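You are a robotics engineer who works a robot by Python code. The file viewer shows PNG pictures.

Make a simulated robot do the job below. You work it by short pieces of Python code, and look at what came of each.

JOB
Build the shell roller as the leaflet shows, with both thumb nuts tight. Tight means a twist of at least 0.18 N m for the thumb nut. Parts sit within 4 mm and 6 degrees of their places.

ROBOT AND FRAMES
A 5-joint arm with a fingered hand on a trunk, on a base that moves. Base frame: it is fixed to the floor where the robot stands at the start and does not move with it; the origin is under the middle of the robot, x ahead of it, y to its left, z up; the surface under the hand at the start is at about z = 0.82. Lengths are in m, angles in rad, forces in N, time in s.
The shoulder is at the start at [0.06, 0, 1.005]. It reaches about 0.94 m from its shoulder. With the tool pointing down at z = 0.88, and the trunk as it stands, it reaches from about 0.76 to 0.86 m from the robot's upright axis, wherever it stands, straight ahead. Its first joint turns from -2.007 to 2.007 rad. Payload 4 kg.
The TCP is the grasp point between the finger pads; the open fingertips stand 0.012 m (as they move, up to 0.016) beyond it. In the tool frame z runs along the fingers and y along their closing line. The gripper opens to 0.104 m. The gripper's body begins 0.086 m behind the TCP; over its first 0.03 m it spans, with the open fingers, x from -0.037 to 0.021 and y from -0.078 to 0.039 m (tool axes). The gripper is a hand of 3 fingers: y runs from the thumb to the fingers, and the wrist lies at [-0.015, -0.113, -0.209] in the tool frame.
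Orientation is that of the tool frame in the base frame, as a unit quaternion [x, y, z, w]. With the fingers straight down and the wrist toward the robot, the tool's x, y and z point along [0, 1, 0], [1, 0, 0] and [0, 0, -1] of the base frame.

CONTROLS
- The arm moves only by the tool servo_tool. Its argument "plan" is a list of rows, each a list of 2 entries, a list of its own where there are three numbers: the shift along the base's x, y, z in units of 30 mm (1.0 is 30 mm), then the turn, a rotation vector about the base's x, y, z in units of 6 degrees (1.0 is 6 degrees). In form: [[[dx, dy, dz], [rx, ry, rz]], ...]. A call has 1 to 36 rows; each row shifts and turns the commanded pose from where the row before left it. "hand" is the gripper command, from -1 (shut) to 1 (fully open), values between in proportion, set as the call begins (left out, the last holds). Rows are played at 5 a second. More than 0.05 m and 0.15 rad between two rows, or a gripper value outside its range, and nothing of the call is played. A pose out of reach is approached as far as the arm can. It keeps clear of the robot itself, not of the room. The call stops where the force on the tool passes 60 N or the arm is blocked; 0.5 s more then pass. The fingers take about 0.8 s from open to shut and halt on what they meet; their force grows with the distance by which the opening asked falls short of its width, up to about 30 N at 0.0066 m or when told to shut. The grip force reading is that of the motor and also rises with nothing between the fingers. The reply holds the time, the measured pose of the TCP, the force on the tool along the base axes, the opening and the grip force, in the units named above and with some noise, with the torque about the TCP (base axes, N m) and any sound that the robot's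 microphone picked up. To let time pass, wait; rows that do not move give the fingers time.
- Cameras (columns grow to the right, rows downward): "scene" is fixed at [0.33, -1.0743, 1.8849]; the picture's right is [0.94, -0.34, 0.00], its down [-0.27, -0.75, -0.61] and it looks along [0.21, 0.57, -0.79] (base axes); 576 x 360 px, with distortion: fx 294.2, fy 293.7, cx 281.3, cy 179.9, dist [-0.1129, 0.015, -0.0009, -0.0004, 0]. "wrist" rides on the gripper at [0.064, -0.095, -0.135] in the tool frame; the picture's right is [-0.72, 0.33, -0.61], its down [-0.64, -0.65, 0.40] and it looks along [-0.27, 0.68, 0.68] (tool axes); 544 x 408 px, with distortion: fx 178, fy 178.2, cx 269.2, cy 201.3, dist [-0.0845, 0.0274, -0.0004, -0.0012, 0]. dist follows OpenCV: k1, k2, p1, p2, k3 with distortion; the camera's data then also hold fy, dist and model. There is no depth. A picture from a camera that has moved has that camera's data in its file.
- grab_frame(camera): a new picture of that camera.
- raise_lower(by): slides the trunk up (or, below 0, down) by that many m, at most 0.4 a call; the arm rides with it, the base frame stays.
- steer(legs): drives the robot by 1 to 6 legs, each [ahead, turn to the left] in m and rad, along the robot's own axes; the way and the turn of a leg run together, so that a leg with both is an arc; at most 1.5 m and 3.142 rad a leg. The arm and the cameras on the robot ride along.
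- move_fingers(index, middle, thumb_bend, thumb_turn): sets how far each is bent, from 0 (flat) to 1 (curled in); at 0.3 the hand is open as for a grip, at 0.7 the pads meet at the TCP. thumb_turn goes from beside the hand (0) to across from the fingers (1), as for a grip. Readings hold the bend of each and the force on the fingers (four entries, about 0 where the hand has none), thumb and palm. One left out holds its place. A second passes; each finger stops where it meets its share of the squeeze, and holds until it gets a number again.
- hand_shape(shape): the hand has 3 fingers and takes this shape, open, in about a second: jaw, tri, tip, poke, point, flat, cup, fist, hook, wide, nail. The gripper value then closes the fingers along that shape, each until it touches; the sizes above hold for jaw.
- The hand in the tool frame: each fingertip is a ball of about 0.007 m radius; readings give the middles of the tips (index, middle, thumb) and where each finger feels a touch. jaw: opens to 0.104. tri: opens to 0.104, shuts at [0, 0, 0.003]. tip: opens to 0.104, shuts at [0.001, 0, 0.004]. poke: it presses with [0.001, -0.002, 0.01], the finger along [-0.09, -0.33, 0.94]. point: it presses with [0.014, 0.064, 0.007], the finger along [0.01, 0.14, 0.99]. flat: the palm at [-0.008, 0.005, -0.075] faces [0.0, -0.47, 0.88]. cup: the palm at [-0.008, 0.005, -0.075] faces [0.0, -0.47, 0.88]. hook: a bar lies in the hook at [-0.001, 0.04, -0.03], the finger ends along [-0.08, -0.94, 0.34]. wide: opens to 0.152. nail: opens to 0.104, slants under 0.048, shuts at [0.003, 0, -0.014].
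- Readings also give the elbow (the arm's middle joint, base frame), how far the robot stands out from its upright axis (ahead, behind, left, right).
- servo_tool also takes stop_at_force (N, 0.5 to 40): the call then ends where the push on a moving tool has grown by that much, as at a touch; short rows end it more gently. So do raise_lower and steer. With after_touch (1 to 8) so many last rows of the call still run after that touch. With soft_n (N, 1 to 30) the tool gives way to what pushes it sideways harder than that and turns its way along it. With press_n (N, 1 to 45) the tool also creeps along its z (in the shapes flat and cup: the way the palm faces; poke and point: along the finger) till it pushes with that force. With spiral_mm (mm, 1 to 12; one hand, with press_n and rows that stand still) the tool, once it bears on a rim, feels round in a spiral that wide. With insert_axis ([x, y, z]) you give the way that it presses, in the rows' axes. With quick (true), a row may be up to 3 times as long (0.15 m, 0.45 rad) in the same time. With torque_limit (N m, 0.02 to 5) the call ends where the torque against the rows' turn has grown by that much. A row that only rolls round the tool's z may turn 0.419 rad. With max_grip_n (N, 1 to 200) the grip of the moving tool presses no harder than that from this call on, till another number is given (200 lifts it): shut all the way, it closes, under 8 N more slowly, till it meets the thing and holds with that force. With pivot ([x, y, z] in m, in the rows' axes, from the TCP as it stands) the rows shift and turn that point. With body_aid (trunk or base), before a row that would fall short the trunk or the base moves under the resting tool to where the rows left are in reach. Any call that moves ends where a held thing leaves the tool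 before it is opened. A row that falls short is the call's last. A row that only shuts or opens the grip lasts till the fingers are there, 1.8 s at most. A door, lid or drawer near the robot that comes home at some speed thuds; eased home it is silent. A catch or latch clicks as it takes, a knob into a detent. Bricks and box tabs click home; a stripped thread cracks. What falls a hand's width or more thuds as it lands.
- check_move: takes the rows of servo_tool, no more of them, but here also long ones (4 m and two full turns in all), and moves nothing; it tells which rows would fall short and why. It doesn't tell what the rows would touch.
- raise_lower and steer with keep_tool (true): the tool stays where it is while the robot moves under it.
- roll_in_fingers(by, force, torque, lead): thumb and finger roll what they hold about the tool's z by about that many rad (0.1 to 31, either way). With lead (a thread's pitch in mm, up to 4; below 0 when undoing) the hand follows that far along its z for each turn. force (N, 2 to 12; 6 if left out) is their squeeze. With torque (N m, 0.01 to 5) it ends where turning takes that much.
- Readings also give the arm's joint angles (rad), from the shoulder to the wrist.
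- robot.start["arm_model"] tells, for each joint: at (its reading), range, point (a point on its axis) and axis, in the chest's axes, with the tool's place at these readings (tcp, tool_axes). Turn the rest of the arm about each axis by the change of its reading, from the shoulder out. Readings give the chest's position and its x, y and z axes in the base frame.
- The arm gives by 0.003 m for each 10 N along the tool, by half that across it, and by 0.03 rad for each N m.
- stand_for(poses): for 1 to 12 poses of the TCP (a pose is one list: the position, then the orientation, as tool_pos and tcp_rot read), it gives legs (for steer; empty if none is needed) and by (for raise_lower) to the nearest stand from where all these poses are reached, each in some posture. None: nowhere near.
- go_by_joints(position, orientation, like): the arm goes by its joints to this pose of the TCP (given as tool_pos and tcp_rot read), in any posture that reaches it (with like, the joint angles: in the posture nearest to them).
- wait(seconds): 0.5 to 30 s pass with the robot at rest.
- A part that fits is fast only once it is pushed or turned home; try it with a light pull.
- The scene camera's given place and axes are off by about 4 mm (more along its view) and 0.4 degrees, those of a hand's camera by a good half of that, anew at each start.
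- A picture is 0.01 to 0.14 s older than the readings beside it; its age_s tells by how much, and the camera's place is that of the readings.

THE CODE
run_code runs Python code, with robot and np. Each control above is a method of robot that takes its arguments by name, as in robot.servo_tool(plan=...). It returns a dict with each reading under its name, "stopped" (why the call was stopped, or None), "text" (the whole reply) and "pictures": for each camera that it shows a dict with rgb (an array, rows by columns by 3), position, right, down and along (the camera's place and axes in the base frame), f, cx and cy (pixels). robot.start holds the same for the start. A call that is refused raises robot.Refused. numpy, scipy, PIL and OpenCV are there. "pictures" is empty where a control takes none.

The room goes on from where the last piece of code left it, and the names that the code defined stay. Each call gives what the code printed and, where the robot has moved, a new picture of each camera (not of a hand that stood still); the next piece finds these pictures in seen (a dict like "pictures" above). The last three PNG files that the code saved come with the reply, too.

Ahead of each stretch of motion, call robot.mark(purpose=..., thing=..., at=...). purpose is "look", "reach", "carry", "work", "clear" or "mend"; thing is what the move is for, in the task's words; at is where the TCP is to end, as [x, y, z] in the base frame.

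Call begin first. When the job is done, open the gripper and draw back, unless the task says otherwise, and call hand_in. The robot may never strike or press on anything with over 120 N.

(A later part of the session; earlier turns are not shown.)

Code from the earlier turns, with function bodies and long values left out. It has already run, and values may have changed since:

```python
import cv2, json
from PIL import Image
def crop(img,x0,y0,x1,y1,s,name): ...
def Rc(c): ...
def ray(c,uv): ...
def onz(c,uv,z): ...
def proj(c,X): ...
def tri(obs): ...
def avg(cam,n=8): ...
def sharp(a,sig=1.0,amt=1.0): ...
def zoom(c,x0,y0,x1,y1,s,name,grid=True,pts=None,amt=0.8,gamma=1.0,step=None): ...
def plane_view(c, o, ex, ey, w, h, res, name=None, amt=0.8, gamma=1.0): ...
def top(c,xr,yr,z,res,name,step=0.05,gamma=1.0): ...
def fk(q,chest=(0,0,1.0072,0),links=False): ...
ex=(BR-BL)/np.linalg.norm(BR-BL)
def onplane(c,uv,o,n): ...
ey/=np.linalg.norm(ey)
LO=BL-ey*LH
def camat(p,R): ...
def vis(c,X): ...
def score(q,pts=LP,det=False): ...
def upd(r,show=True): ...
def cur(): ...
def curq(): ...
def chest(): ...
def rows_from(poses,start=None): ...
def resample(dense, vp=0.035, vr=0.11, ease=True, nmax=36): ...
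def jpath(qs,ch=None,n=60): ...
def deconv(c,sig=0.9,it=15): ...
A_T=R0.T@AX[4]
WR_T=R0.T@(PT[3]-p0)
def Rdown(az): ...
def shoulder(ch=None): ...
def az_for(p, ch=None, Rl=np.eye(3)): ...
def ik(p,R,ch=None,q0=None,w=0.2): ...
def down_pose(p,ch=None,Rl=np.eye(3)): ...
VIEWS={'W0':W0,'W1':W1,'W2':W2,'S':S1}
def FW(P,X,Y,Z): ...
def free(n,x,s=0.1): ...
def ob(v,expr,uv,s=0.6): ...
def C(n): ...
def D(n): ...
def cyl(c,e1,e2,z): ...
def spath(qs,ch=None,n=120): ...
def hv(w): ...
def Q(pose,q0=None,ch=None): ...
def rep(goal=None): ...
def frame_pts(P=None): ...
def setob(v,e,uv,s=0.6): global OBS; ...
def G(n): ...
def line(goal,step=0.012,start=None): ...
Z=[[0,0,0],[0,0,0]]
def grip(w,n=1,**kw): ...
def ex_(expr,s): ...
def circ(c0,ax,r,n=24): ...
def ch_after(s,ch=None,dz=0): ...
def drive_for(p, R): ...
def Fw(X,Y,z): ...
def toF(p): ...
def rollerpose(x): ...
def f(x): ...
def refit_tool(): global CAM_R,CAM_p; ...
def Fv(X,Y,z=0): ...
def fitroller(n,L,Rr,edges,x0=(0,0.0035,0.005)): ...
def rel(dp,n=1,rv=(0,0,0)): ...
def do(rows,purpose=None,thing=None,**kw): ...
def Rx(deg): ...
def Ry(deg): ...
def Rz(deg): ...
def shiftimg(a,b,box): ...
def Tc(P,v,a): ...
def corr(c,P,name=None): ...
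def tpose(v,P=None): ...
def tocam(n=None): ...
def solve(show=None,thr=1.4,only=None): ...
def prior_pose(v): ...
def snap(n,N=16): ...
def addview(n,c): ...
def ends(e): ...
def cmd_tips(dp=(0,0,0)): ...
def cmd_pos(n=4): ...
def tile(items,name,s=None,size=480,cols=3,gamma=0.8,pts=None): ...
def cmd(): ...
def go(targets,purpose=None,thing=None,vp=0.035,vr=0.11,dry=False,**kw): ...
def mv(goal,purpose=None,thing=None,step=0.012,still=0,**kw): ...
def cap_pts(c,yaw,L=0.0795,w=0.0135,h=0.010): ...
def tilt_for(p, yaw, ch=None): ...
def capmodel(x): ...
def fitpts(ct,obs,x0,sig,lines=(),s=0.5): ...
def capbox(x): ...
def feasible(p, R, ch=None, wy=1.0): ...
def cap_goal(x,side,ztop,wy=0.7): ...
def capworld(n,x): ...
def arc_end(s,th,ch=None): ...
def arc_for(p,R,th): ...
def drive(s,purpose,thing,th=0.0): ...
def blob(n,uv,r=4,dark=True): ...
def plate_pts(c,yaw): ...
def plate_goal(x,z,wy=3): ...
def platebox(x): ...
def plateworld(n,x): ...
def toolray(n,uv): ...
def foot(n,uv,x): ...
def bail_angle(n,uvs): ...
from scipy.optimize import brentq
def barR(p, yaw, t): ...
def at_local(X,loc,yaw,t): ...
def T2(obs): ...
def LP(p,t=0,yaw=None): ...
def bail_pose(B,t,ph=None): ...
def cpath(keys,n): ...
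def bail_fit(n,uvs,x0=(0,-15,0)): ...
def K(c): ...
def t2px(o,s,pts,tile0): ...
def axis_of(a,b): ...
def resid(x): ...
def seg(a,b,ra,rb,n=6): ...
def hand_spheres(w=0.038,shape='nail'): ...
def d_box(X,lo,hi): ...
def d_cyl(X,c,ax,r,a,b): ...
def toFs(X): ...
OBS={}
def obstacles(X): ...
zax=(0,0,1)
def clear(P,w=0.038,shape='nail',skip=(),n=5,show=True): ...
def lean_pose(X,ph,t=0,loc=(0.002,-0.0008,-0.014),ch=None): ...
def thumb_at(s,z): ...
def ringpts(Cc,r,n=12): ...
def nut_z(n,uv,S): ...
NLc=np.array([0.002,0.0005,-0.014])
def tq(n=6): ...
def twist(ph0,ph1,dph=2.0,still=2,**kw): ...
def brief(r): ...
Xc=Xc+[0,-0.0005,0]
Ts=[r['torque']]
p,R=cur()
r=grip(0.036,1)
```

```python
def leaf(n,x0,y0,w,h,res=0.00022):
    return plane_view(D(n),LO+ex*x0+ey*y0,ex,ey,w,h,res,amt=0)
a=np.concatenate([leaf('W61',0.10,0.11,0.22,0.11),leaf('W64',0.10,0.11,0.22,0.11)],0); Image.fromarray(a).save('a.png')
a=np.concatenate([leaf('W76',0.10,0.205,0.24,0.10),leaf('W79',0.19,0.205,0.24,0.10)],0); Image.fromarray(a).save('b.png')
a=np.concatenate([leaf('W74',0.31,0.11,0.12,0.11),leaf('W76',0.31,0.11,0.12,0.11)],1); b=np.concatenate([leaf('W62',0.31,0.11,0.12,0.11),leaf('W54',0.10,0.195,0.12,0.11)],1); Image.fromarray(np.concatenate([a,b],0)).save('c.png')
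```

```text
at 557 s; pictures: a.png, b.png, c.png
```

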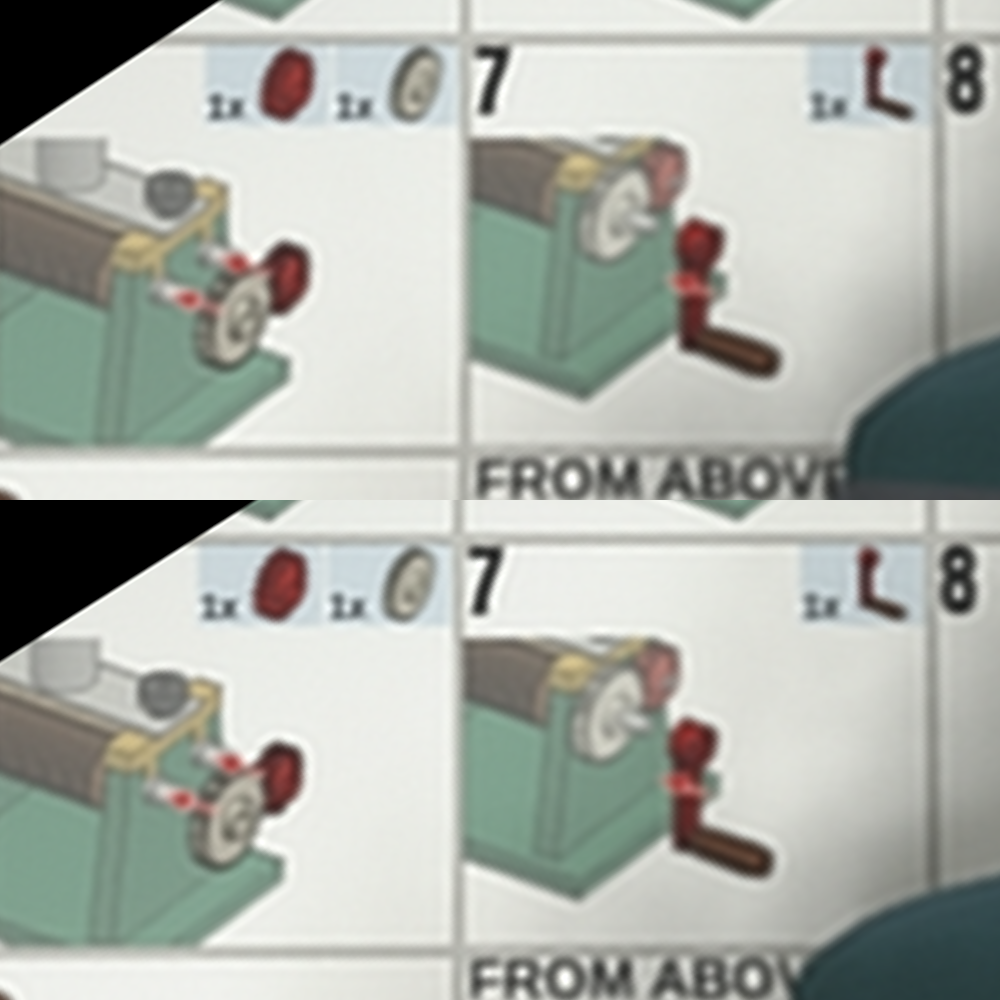

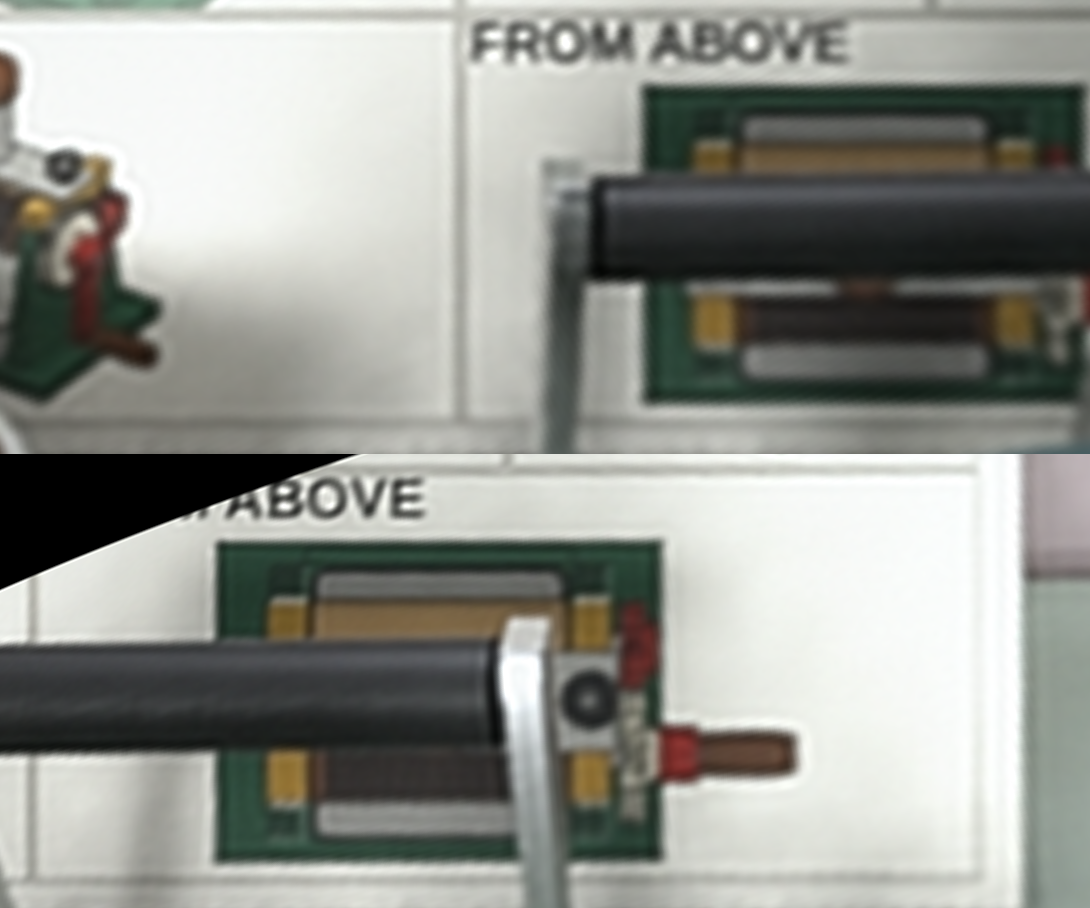

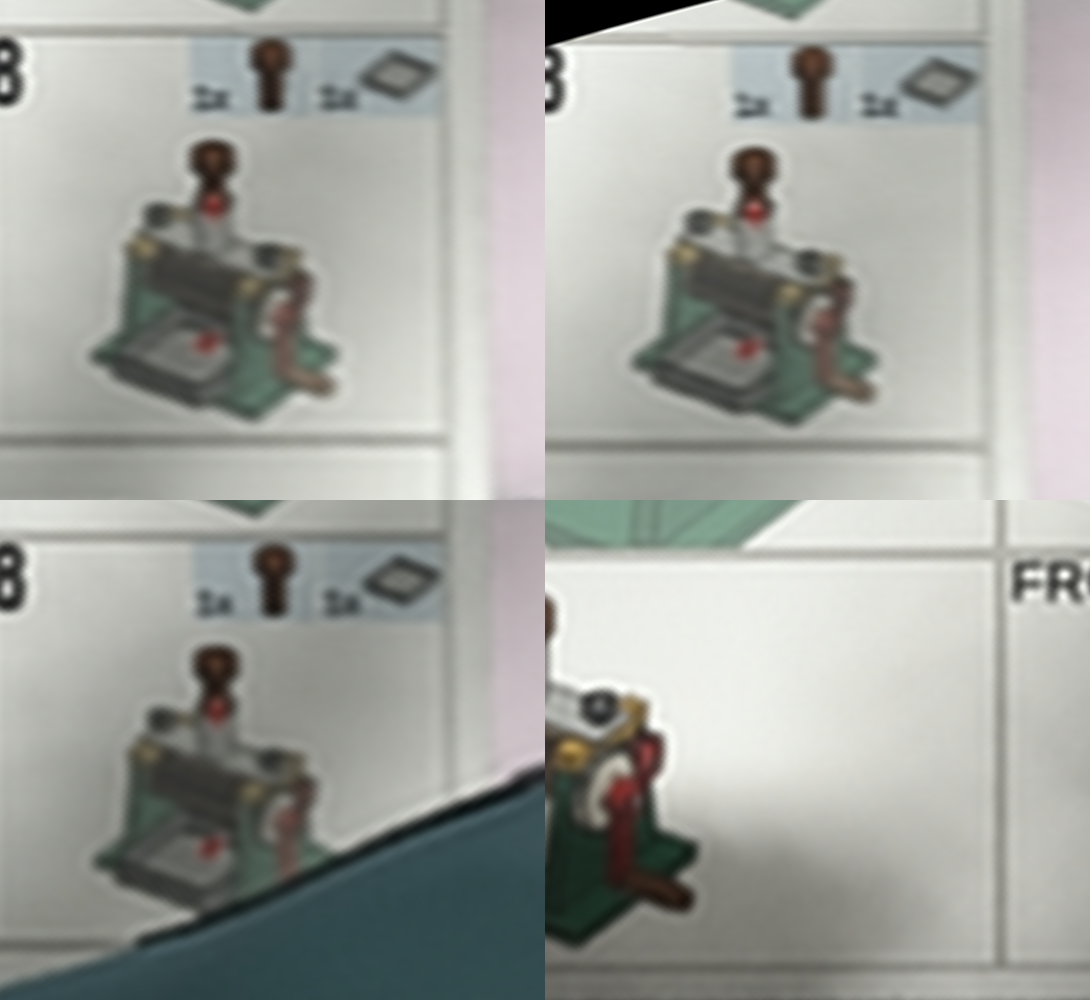

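```python
HUB=np.array([0.6745,-0.196,0.838]); WG=np.array([0.522,-0.258,0.835])
tile([('W79',HUB,18),('W73',HUB,24),('W56',HUB,24),('W72',WG,22),('W71',WG,22),('W66',WG,40),('W89',Fw(-0.0215,-0.088,0.917),24),('W86',Fw(-0.0215,-0.088,0.917),24),('W90',Fw(-0.0215,-0.088,0.917),30)],'a.png',size=400,gamma=0.9)
L=[]
for n in VIEWS:
    if n.startswith('W') and int(n[1:])>=16:
        c=C(n); X=Fw(-0.0215,-0.103,0.917); uv=proj(c,X)[0]; d=toF(c['position'])-toF(X)
        if 10<uv[0]<534 and 10<uv[1]<398 and d[1]<0.02: L.append((n,uv.round(0).tolist(),d.round(3).tolist()))
print(L)
```

```text
[('W23', [146.0, 16.0], [-0.04, -0.211, 0.097]), ('W25', [246.0, 57.0], [-0.117, -0.233, 0.09]), ('W26', [266.0, 24.0], [-0.118, -0.235, 0.051]), ('W27', [256.0, 41.0], [-0.118, -0.236, 0.07]), ('W28', [256.0, 41.0], [-0.118, -0.236, 0.07]), ('W29', [256.0, 41.0], [-0.118, -0.236, 0.07])]
at 557 s; pictures: a.png
```

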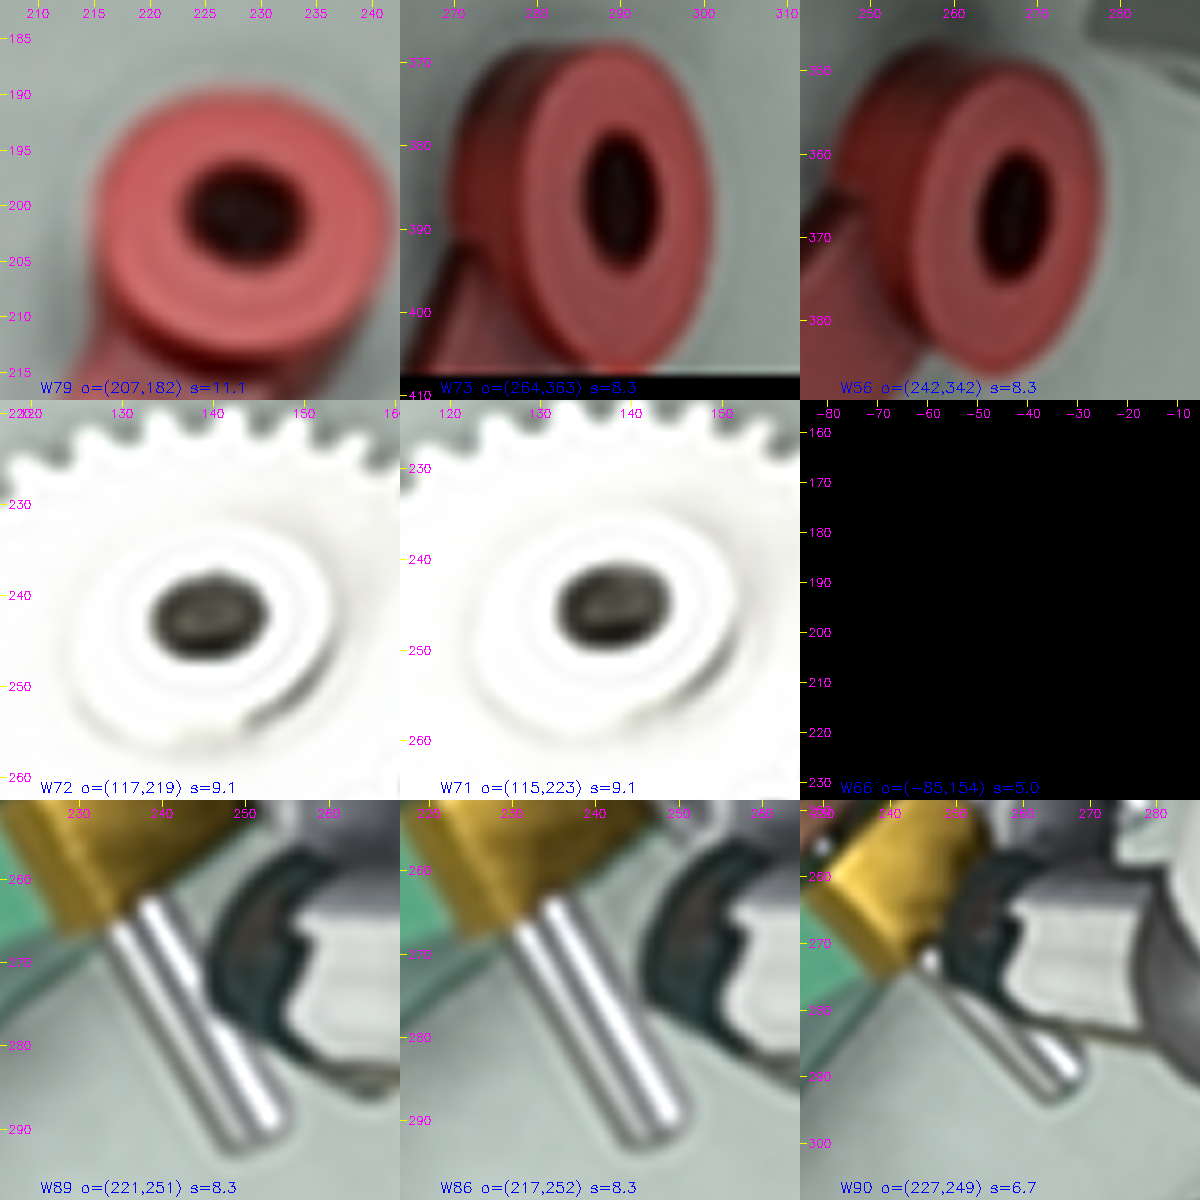

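```python
OBS['nutL']=((0.4799,0.0056,0),zax,0.0125,0.9455,0.962)
RG=np.array([0.59,0.175,0.832])
tile([(n,RG,16) for n in ('W92','W96','W97','W102','W105','W78')],'a.png',size=400,gamma=0.7)
ims=[]
for n in ('W96','W102'):
    top(C(n),(0.52,0.80),(0.08,0.36),0.842,0.0005,'t.png',0.04,0.9); ims.append(np.array(Image.open('t.png')))
Image.fromarray(np.concatenate(ims,1)).save('b.png')
```

```text
at 557 s; pictures: a.png, t.png, b.png
```

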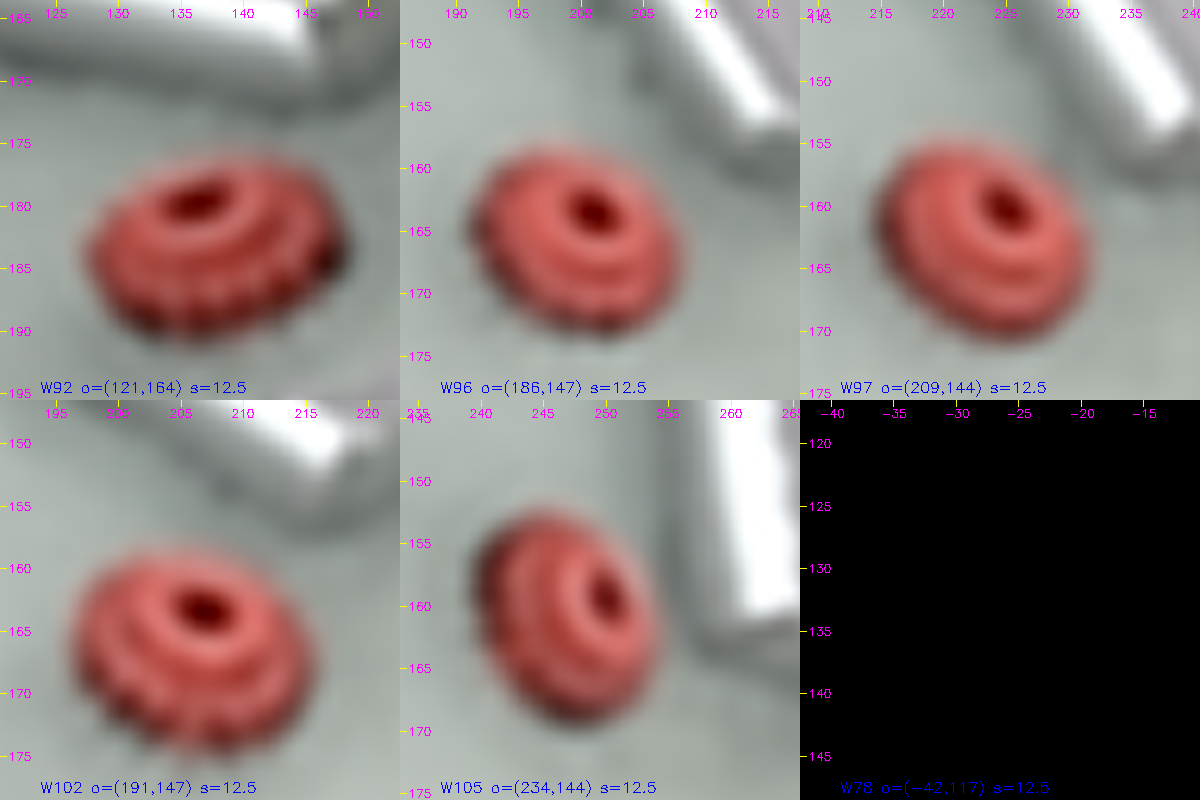

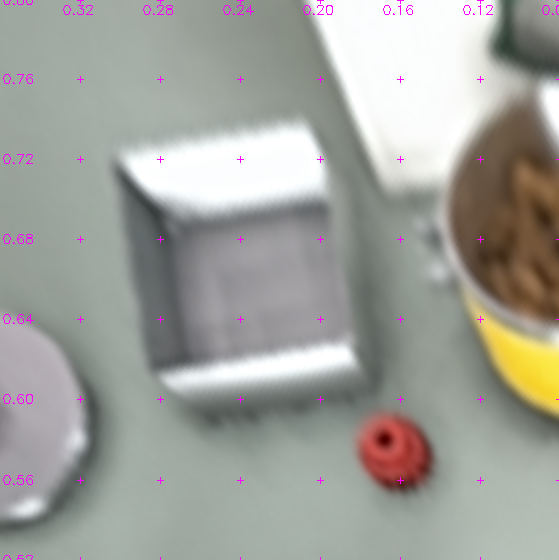

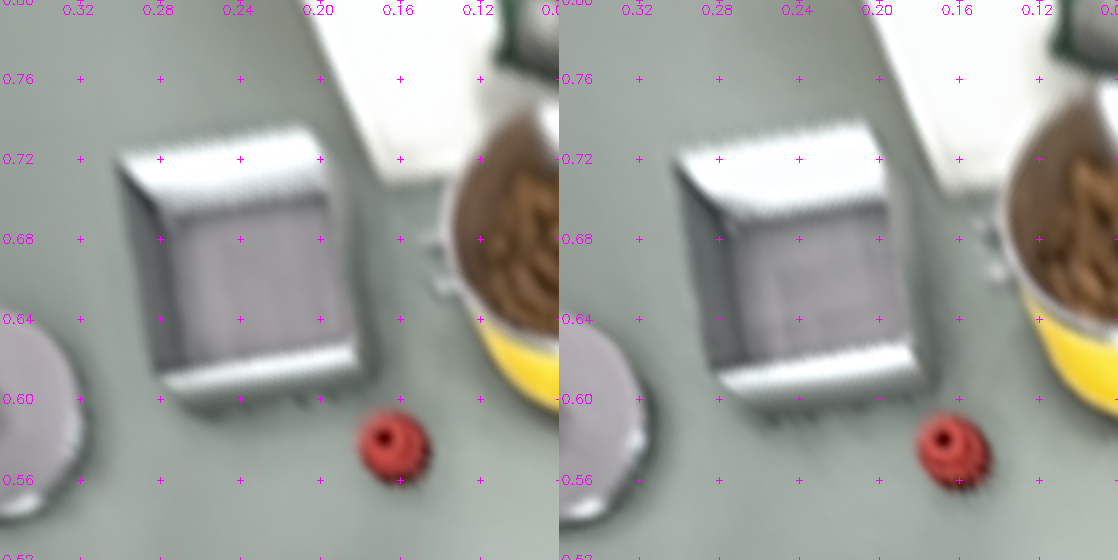

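```python
RGt,res=T2([('W92',(136.3,179.7)),('W96',(201,163.6)),('W97',(225.1,160.3)),('W102',(207,163.4)),('W105',(250.1,159.2))]); print(RGt,res)
TR=np.array([0.672,0.242,0.835])
tile([(n,TR,44) for n in ('W92','W96','W102','W105')],'a.png',size=616,cols=2,gamma=1.1)
tile([(n,TR+[-0.02,-0.02,0],70) for n in ('W74','W78')],'b.png',size=616,cols=2,gamma=0.8)
```

```text
[0.5851 0.1716 0.8364] [[-0.1, 0.3], [0.1, -0.2], [-0.1, -0.1], [-0.1, -0.0], [0.2, 0.3]]
at 557 s; pictures: a.png, b.png
```

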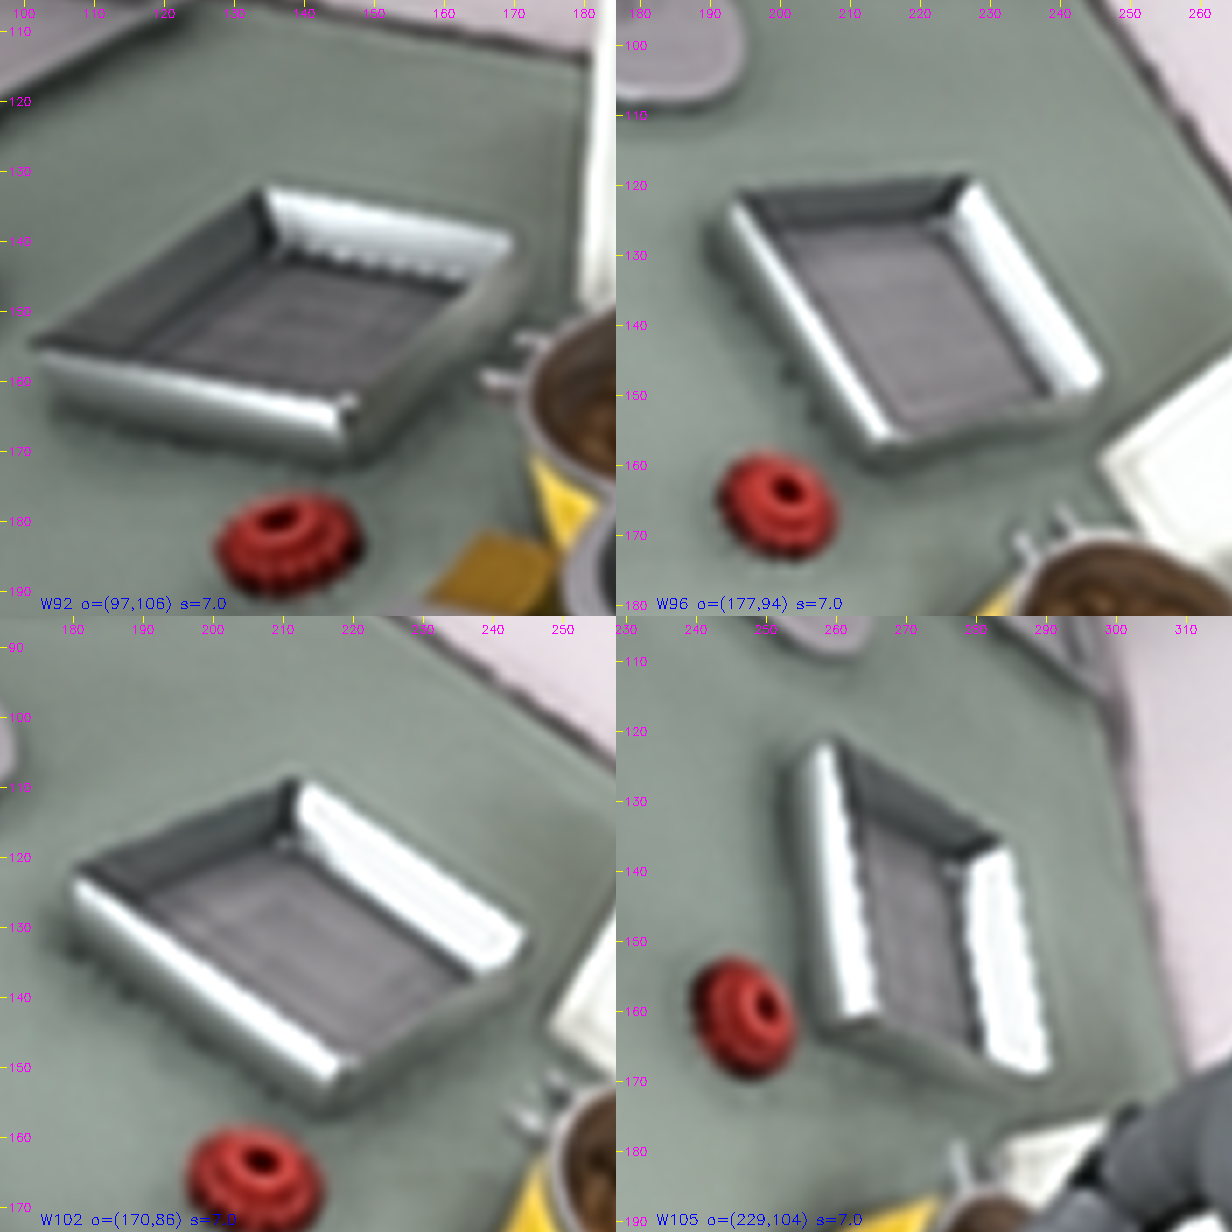

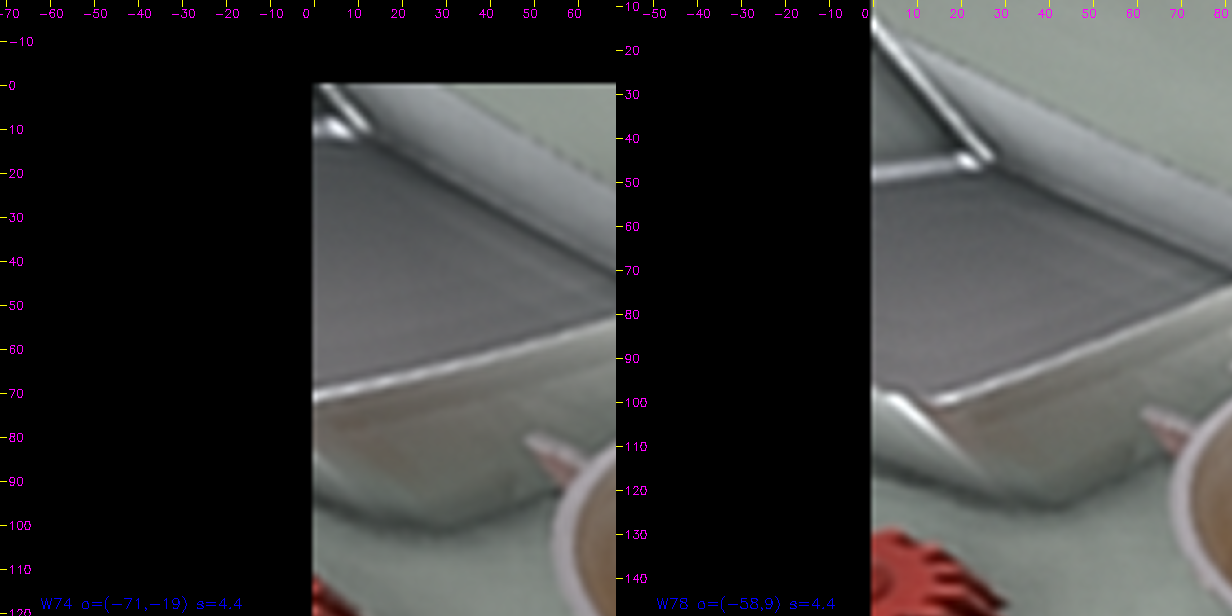

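```python
TC={'FL':[('W92',(100.5,155)),('W96',(193,121)),('W102',(180,122)),('W105',(259.5,121))],
'FR':[('W92',(146.3,163)),('W96',(216,156.5)),('W102',(219,150.5)),('W105',(266,161.5)),('W78',(11,101))],
'BR':[('W92',(170.5,139)),('W96',(247,147.5)),('W102',(245.5,131)),('W105',(291,169.5))],
'BL':[('W92',(134,131.7)),('W96',(227.5,118.3)),('W102',(212,108.3)),('W105',(284.5,135.5))]}
TCW={}
for k,o in TC.items(): TCW[k],res=T2(o); print(k,TCW[k],res)
print(np.linalg.norm(TCW['FL']-TCW['FR']),np.linalg.norm(TCW['BL']-TCW['BR']),np.linalg.norm(TCW['FL']-TCW['BL']),np.linalg.norm(TCW['FR']-TCW['BR']))
for a,b in (('FL','BL'),('FR','BR')): d=TCW[b]-TCW[a]; print(np.degrees(np.arctan2(d[1],d[0])))
for a,b in (('FR','FL'),('BR','BL')): d=TCW[b]-TCW[a]; print(np.degrees(np.arctan2(d[1],d[0]))-90)
XF=Fv(1,0,0); YF=Fv(0,1,0); UP=np.array([0,0,1.])
def sideR(beta):
    b=np.radians(beta); y=np.sin(b)*XF-np.cos(b)*UP; return np.c_[np.cross(y,YF),y,YF]
def side_pose(X,loc=(0,0,0),ch=None):
    X=np.array(X,float); s=shoulder(ch)
    def g(beta):
        R=sideR(beta); w=X-R@np.array(loc)+R@WR_T-s; a=R@A_T; return w[0]*a[1]-w[1]*a[0]
    beta=brentq(g,-10,90); R=sideR(beta); return (X-R@np.array(loc),R),beta
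for s_,th in ((-0.507,0.475),(-0.53,0.45),(-0.55,0.42),(-0.52,0.55)):
    ch1=arc_end(s_,th); sh=shoulder(ch1); print(s_,th,'chest',ch1.round(3),'u',(ch1[0]*0.987+ch1[1]*0.162).round(3),'sh',sh.round(3),'hub',np.linalg.norm(HUB[:2]-sh[:2]).round(3),'wg',np.linalg.norm(WG[:2]-sh[:2]).round(3))
    for X in (Fw(0.0215,-0.115,0.917),Fw(0.0215,-0.078,0.917),Fw(-0.0215,-0.13,0.917),Fw(-0.0215,-0.085,0.917)):
        try:
            P,b=side_pose(X,ch=ch1); print('    beta %.1f'%b,ik(*P,ch1)[0].round(2))
        except Exception as e: print('    none',e)
```

```text
FL [0.6068 0.2777 0.8474] [[-0.0, 0.2], [0.4, 0.2], [-0.2, -0.0], [0.0, -0.3]]
FR [0.6254 0.181  0.8449] [[-0.4, 1.3], [0.7, -0.2], [0.6, -0.3], [-0.2, -0.2], [-0.9, -0.8]]
BR [0.7295 0.1993 0.8486] [[0.2, 0.1], [0.0, 0.1], [-0.1, 0.2], [0.2, -0.3]]
BL [0.7181 0.3014 0.845 ] [[-0.1, 0.5], [-0.1, -0.2], [0.3, -0.3], [0.0, 0.2]]
0.09855906443713228 0.10277005897143031 0.11380742747013693 0.1057836920806278
11.999719452043122
9.992091905807708
10.874733590431077
6.377693955960623
-0.507 0.475 chest [ 0.216 -0.83   1.006  2.166] u 0.079 sh [ 0.182 -0.781  1.004] hub 0.764 wg 0.623
    none f(a) and f(b) must have different signs
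    beta 76.1 [ 1.11  0.82  1.76 -0.86  1.77]
    beta 72.8 [ 1.11  0.69  2.02 -0.96  1.81]
    beta 60.3 [ 1.06  0.7   1.87 -0.7   2.  ]
-0.53 0.45 chest [ 0.218 -0.854  1.006  2.141] u 0.077 sh [ 0.185 -0.804  1.004] hub 0.78 wg 0.641
    none f(a) and f(b) must have different signs
    beta 67.6 [ 1.07  0.82  1.68 -0.7   1.89]
    beta 64.9 [ 1.06  0.69  1.95 -0.8   1.93]
    beta 56.0 [ 1.02  0.72  1.79 -0.6   2.06]
-0.55 0.42 chest [ 0.217 -0.876  1.006  2.111] u 0.072 sh [ 0.186 -0.825  1.004] hub 0.796 wg 0.659
    beta 73.5 [ 1.05  0.82  1.73 -0.81  1.8 ]
    beta 63.3 [ 1.02  0.84  1.6  -0.6   1.95]
    beta 60.8 [ 1.01  0.7   1.87 -0.71  1.99]
    beta 53.3 [ 0.97  0.75  1.71 -0.53  2.11]
-0.52 0.55 chest [ 0.238 -0.834  1.006  2.241] u 0.1 sh [ 0.2   -0.787  1.004] hub 0.757 wg 0.619
    beta 79.2 [ 1.19  0.77  1.89 -0.98  1.72]
    beta 65.4 [ 1.16  0.77  1.77 -0.72  1.92]
    beta 62.6 [ 1.15  0.64  2.03 -0.82  1.96]
    beta 54.2 [ 1.11  0.68  1.88 -0.62  2.09]
at 557 s; pictures: none, as the robot has not moved
```

```python
s=avg('scene',16); addview('S10',s); c=C('S10'); ch=chest()
def RB(x,y,z): return np.array([ch[0]+x*np.cos(ch[3])-y*np.sin(ch[3]),ch[1]+x*np.sin(ch[3])+y*np.cos(ch[3]),z])
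img=np.clip(cv2.resize(sharp(s['rgbf'],1.0,0.6)[130:360,40:290],None,fx=4.5,fy=4.5,interpolation=cv2.INTER_CUBIC),0,255).astype(np.uint8).copy()
def dl(a,b,col):
    P_=proj(c,np.linspace(a,b,10)); cv2.polylines(img,[((P_-[40,130]+.5)*4.5).astype(np.int32)],False,col,1)
for z,col in ((0.8,(255,0,0)),(0.25,(0,255,255)),(1.1,(255,0,255))):
    cs=[RB(-0.2,-0.14,z),RB(0.05,-0.14,z),RB(0.05,0.14,z),RB(-0.2,0.14,z)]
    for i in range(4): dl(cs[i],cs[(i+1)%4],col)
Image.fromarray(img).save('a.png')
```

```text
at 557 s; pictures: a.png
```

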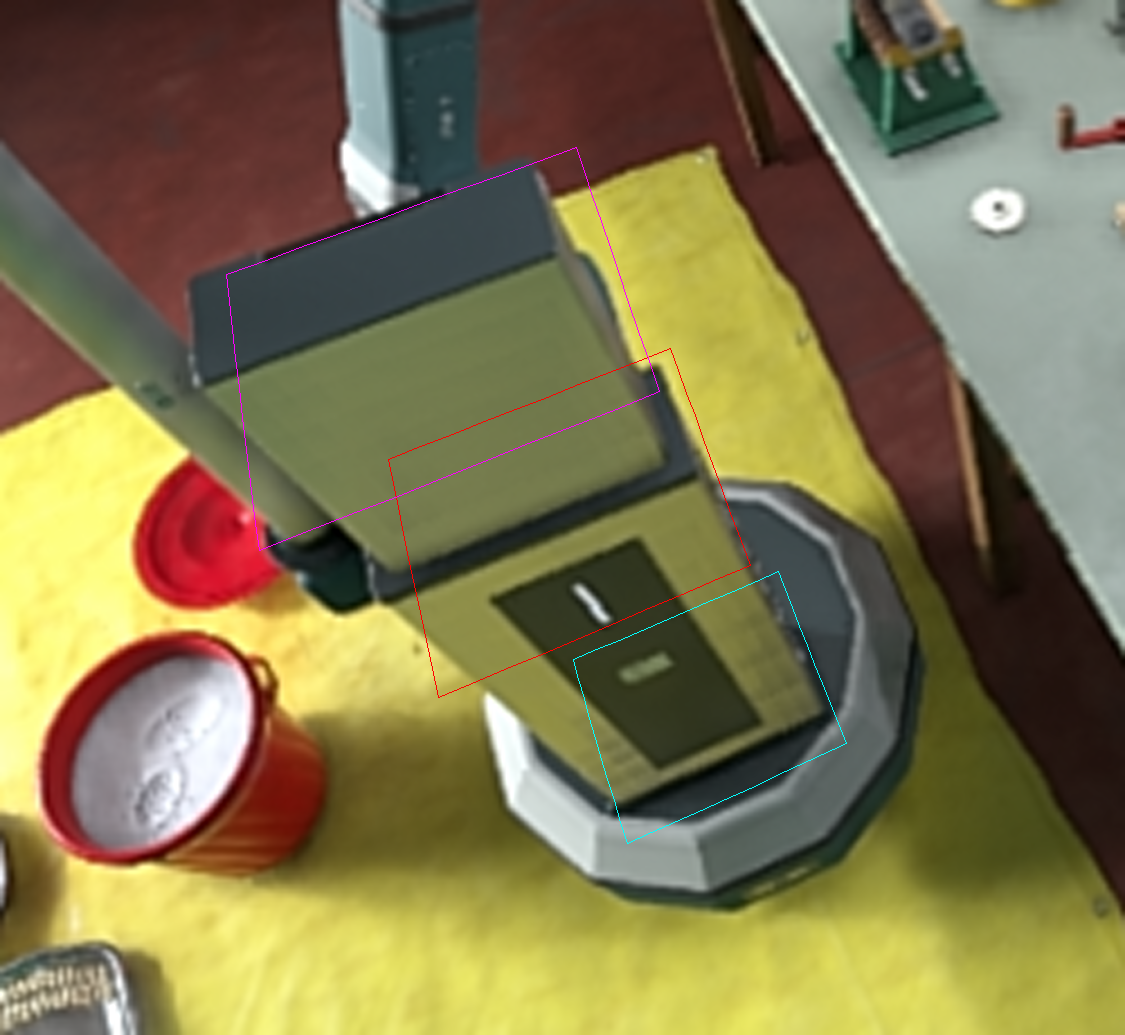

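```python
for n in ('W44','W46','W47','W50','W48'):
    st=VIEWS[n]['st']; print(n,st['shape'],st['gripper_width'],st['fingertips'])
def gridpts(n,x):
    p,R=tpose(n); return np.array([p+R@np.array([x,y,z]) for y in (0.02,0.03,0.04,0.05,0.06) for z in (0,-0.01,-0.02,-0.03,-0.04,-0.05)])
zoom(D('W50'),240,160,340,260,9,'a.png',amt=0,gamma=0.6,pts=proj(C('W50'),gridpts('W50',0.006)))
zoom(D('W48'),240,160,340,260,9,'b.png',amt=0,gamma=0.6,pts=proj(C('W48'),gridpts('W48',0.006)))
print(proj(C('W50'),gridpts('W50',0.006)).round(0).reshape(5,6,2))
```

```text
W44 tri 0.0274 [[0.0083, 0.0203, 0.0041], [-0.008, 0.0207, 0.0035], [0.0003, -0.0239, 0.0032]]
W46 tri 0.0278 [[0.0093, 0.0196, 0.0042], [-0.0096, 0.0206, 0.0043], [-0.0001, -0.0241, 0.003]]
W47 tri 0.0284 [[0.0078, 0.0196, 0.0043], [-0.0096, 0.0206, 0.0043], [-0.0006, -0.0248, 0.0026]]
W50 jaw 0.0376 [[0.006, 0.0251, 0.0046], [-0.0112, 0.0253, 0.0033], [0.0002, -0.0258, 0.0032]]
W48 tip 0.0965 [[0.001, 0.058, 0.002], [-0.0092, -0.0026, -0.0446], [0.0, -0.0585, 0.0022]]
[[[265. 218.]
  [271. 215.]
  [278. 211.]
  [285. 207.]
  [292. 202.]
  [301. 198.]]

 [[268. 211.]
  [274. 208.]
  [281. 204.]
  [287. 200.]
  [295. 195.]
  [303. 190.]]

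 [[271. 205.]
  [277. 201.]
  [283. 197.]
  [290. 193.]
  [297. 189.]
  [305. 184.]]

 [[274. 199.]
  [280. 195.]
  [286. 191.]
  [292. 187.]
  [300. 183.]
  [307. 178.]]

 [[277. 194.]
  [282. 190.]
  [288. 186.]
  [295. 182.]
  [302. 177.]
  [309. 172.]]]
at 557 s; pictures: a.png, b.png
```

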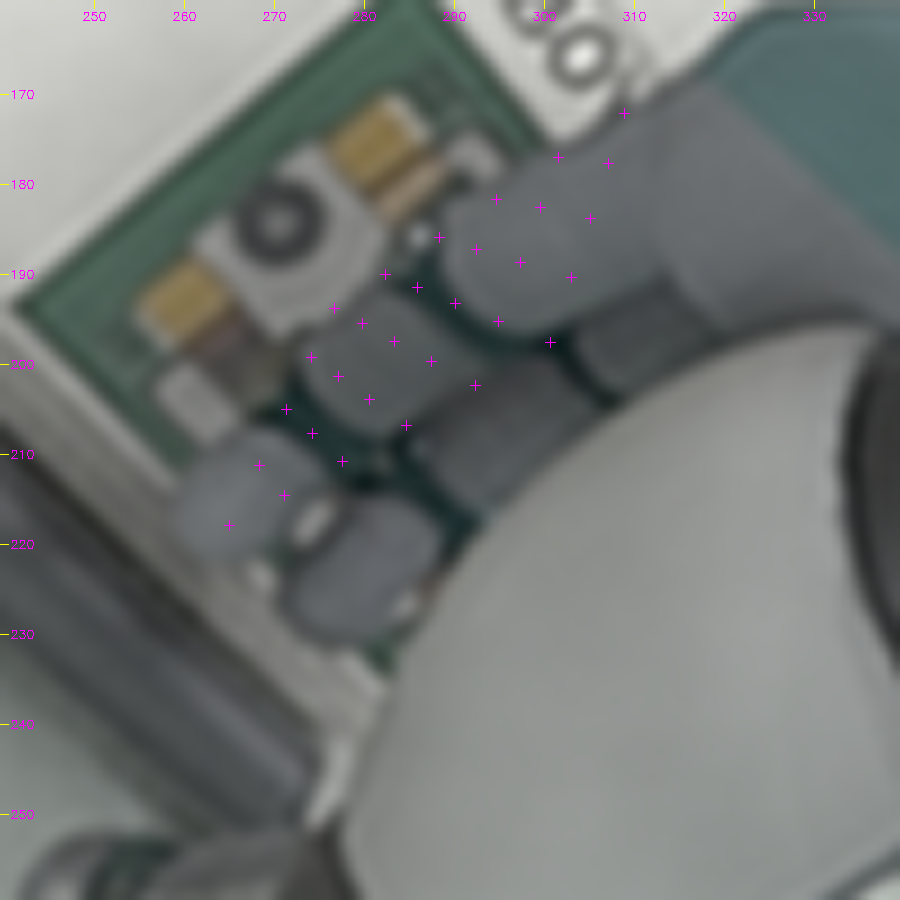

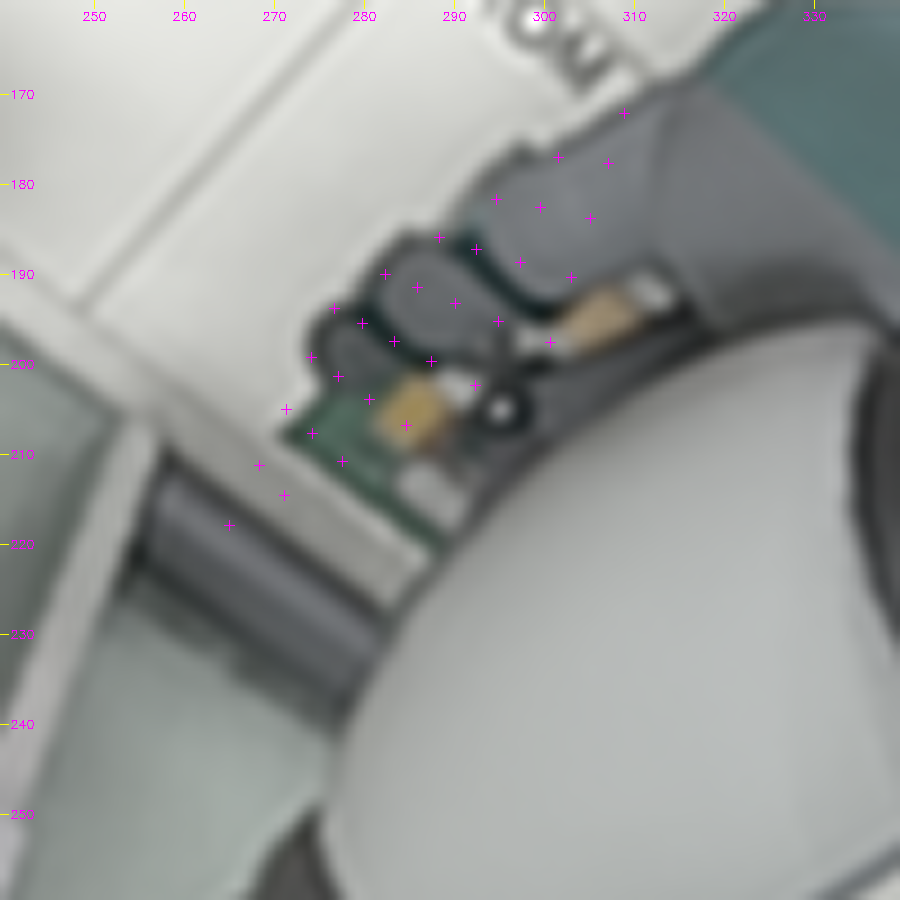

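```python
def hand_spheres(w=0.038,shape='nail',_old=hand_spheres):
    S=_old(w,'nail' if shape=='nail' else 'tip')
    if shape in ('tri','jaw','tip'):
        h=w/2+0.0065
        def fing(x): return np.array(seg((x,h,0.004),(x,0.0155+0.73*h,-0.009),0.007,0.008,3)+seg((x,0.0155+0.73*h,-0.009),(x,0.038+0.3*h,-0.028),0.008,0.009,3)+seg((x,0.038+0.3*h,-0.028),(x,0.036,-0.075),0.009,0.01,5))
        S['index']=fing({'tri':0.009,'jaw':0.006,'tip':0.001}[shape])
        if shape!='tip': S['middle']=fing({'tri':-0.0095,'jaw':-0.011}[shape])
    return S
top(C('W96'),(0.36,0.66),(0.04,0.34),0.83,0.0005,'a.png',0.04,0.9)
p,R=cmd()
P1=lean_pose(p+R@NLc+[0,0.002,0.035],8,0,NLc); P2=down_pose([0.525,0.085,0.985]); P3=down_pose([RGt[0]-0.012,RGt[1]-0.012,0.925])
poses=go([P1,P2,P3],dry=True)
print(sorted(clear(P,w=0.036,show=False)[0] for P in poses)[:3]); clear(P3,w=0.104,shape='tri')
```

```text
9 rows; q end [ 1.0078  0.7267  1.2296  0.5396 -0.0001]
[0.477 0.004 0.958] low 0.946
[0.482 0.009 0.982] low 0.971
[0.494 0.029 0.989] low 0.979
[0.508 0.056 0.989] low 0.979
[0.525 0.085 0.985] low 0.975
[0.542 0.112 0.975] low 0.965
[0.557 0.136 0.957] low 0.946
[0.568 0.152 0.937] low 0.927
[0.573 0.16  0.925] low 0.915
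every row is in reach
fingertips at the last pose, as now bent (base frame): [[0.592, 0.178, 0.939], [0.575, 0.152, 0.973], [0.552, 0.144, 0.94]]
[(6.5, 'index', 'nutL'), (28.6, 'middle', 'tube'), (34.7, 'thumb', 'nutL')]
[(68.6, 'middle', 'ybowl'), (84.8, 'index', 'ybowl'), (91.4, 'thumb', 'ybowl'), (92.0, 'index', 'table'), (92.0, 'middle', 'table')]
at 557 s; pictures: scene, wrist, a.png
```

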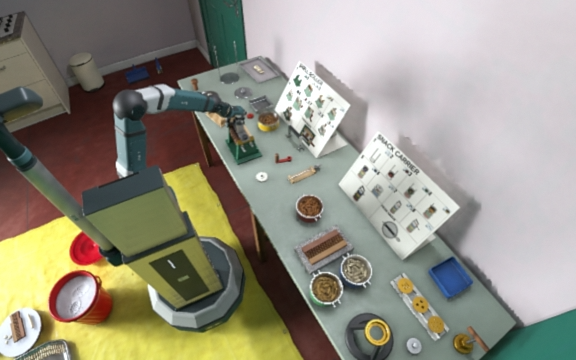

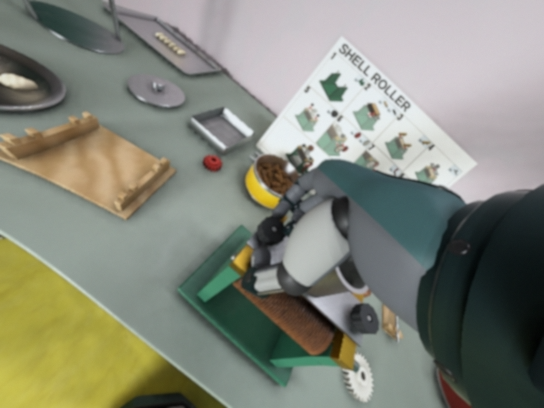

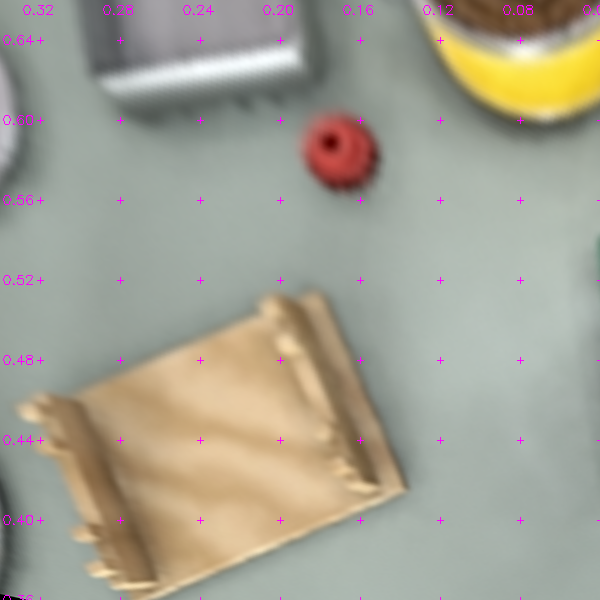

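```python
go([P1,P2,P3],'reach','red gear')
r=upd(robot.hand_shape(shape='tri'),False); rep(); print(r['fingertips'])
c=snap('W106',12)
zoom(D('W106'),180,150,320,290,7,'a.png',amt=0,gamma=0.8,pts=proj(C('W106'),np.r_[[RGt],ringpts(RGt-[0,0,0.0055],0.018),list(TCW.values())]))
```

```text
t 559.6 stop=None p=[0.5759 0.1578 0.9255] F=[0.2, -0.1, -0.4] T=[-0.02, -0.01, -0.02] w=0.0366 g=0.1 err mm [ 2.8 -1.8  0.5] deg [-0.  -0.1 -0.1]
t 560.5 stop=None p=[0.5759 0.1578 0.9254] F=[0.5, 0.4, 0.4] T=[0.01, 0.0, -0.04] w=0.0931 g=0.0
[[0.0072, 0.058, 0.003], [-0.0089, 0.0518, 0.004], [0.001, -0.0569, 0.0015]]
at 561 s; pictures: scene, wrist, a.png
```

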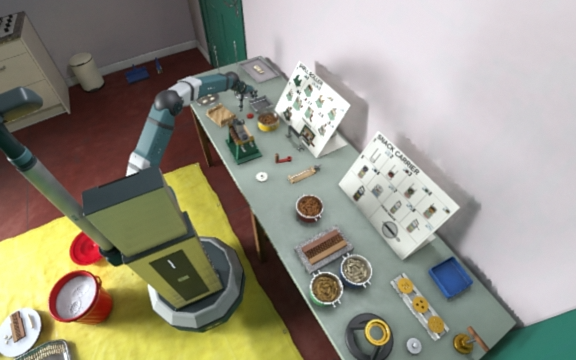

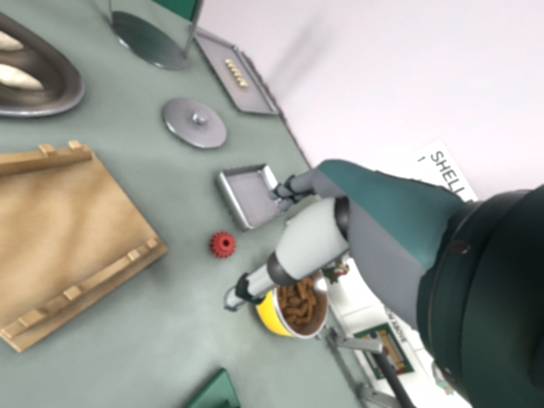

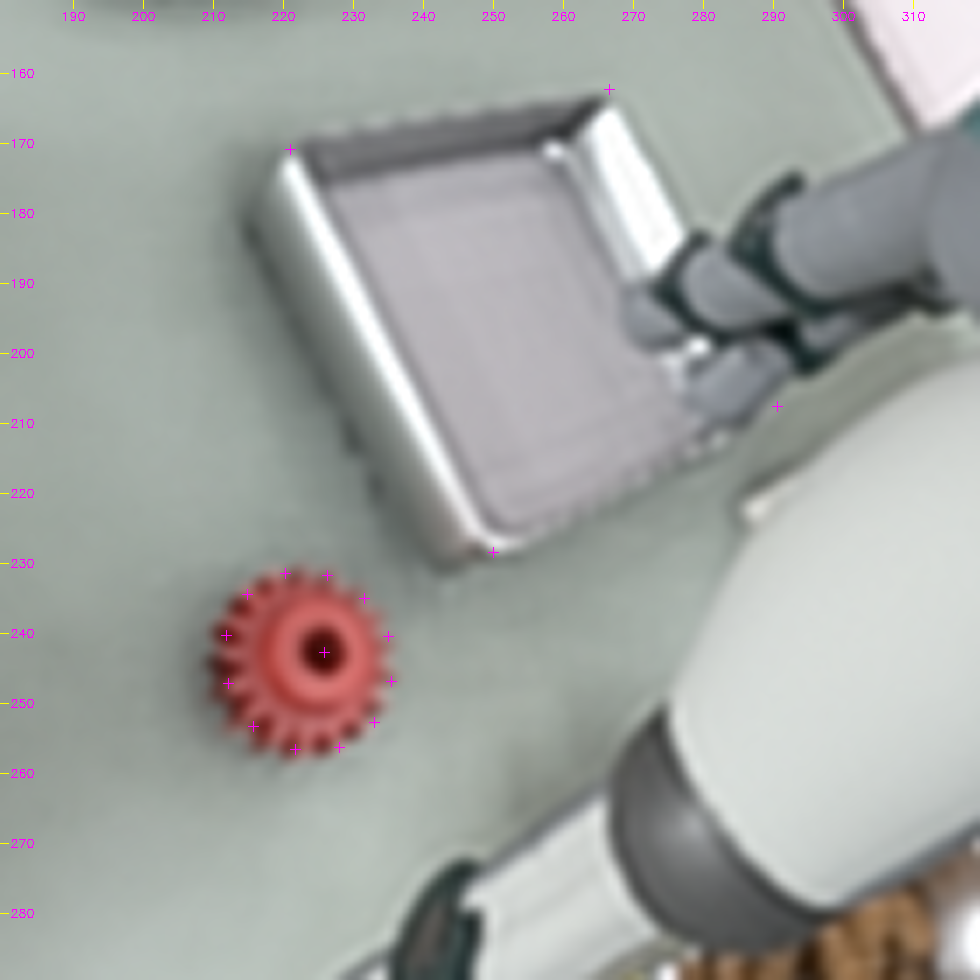

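```python
az=az_for([RGt[0],RGt[1],0.83]); ad=np.array([np.cos(az),np.sin(az),0])
def gp(back,z): X=RGt-ad*back; X[2]=z; return down_pose(X)
KK=cpath([[*cmd_pos(),0],[*gp(0.008,0.885)[0],0],[*gp(0.006,0.853)[0],0]],7)
poses=[down_pose(k[:3]) for k in KK]
robot.mark(purpose='reach',thing='red gear',at=list(map(float,gp(0.014,0.833)[0])))
r=do(rows_from(poses,cmd())+[Z],hand=hv(0.046))
c=snap('W107',10); p,R=tpose('W107'); tips=p+np.array(r['fingertips'])@R.T; print(tips,(tips-RGt)@ad,(tips-RGt)@np.array([0.982,0.189,0]))
zoom(D('W107'),210,160,320,280,8,'a.png',amt=0,gamma=0.8,pts=proj(C('W107'),np.r_[[RGt],ringpts(RGt-[0,0,0.0055],0.018),list(TCW.values()),tips]))
```

```text
t 562.6 stop=None p=[0.5792 0.1647 0.8527] F=[-0.1, -0.2, 0.6] T=[0.01, 0.0, -0.01] w=0.0458 g=0.2
   F-frame [0.1166 0.2076 0.8527] tips [[0.0075, 0.0304, 0.004], [-0.0078, 0.0293, 0.0035], [-0.0001, -0.0308, 0.0028]] [0.1, 0.0, 0.1, 0.0, 0.0, 0.0]
[[0.5982 0.1899 0.8486]
 [0.607  0.1774 0.8491]
 [0.5557 0.1452 0.8499]] [ 0.0218  0.0207 -0.0394] [ 0.0163  0.0227 -0.0338]
at 563 s; pictures: scene, wrist, a.png
```

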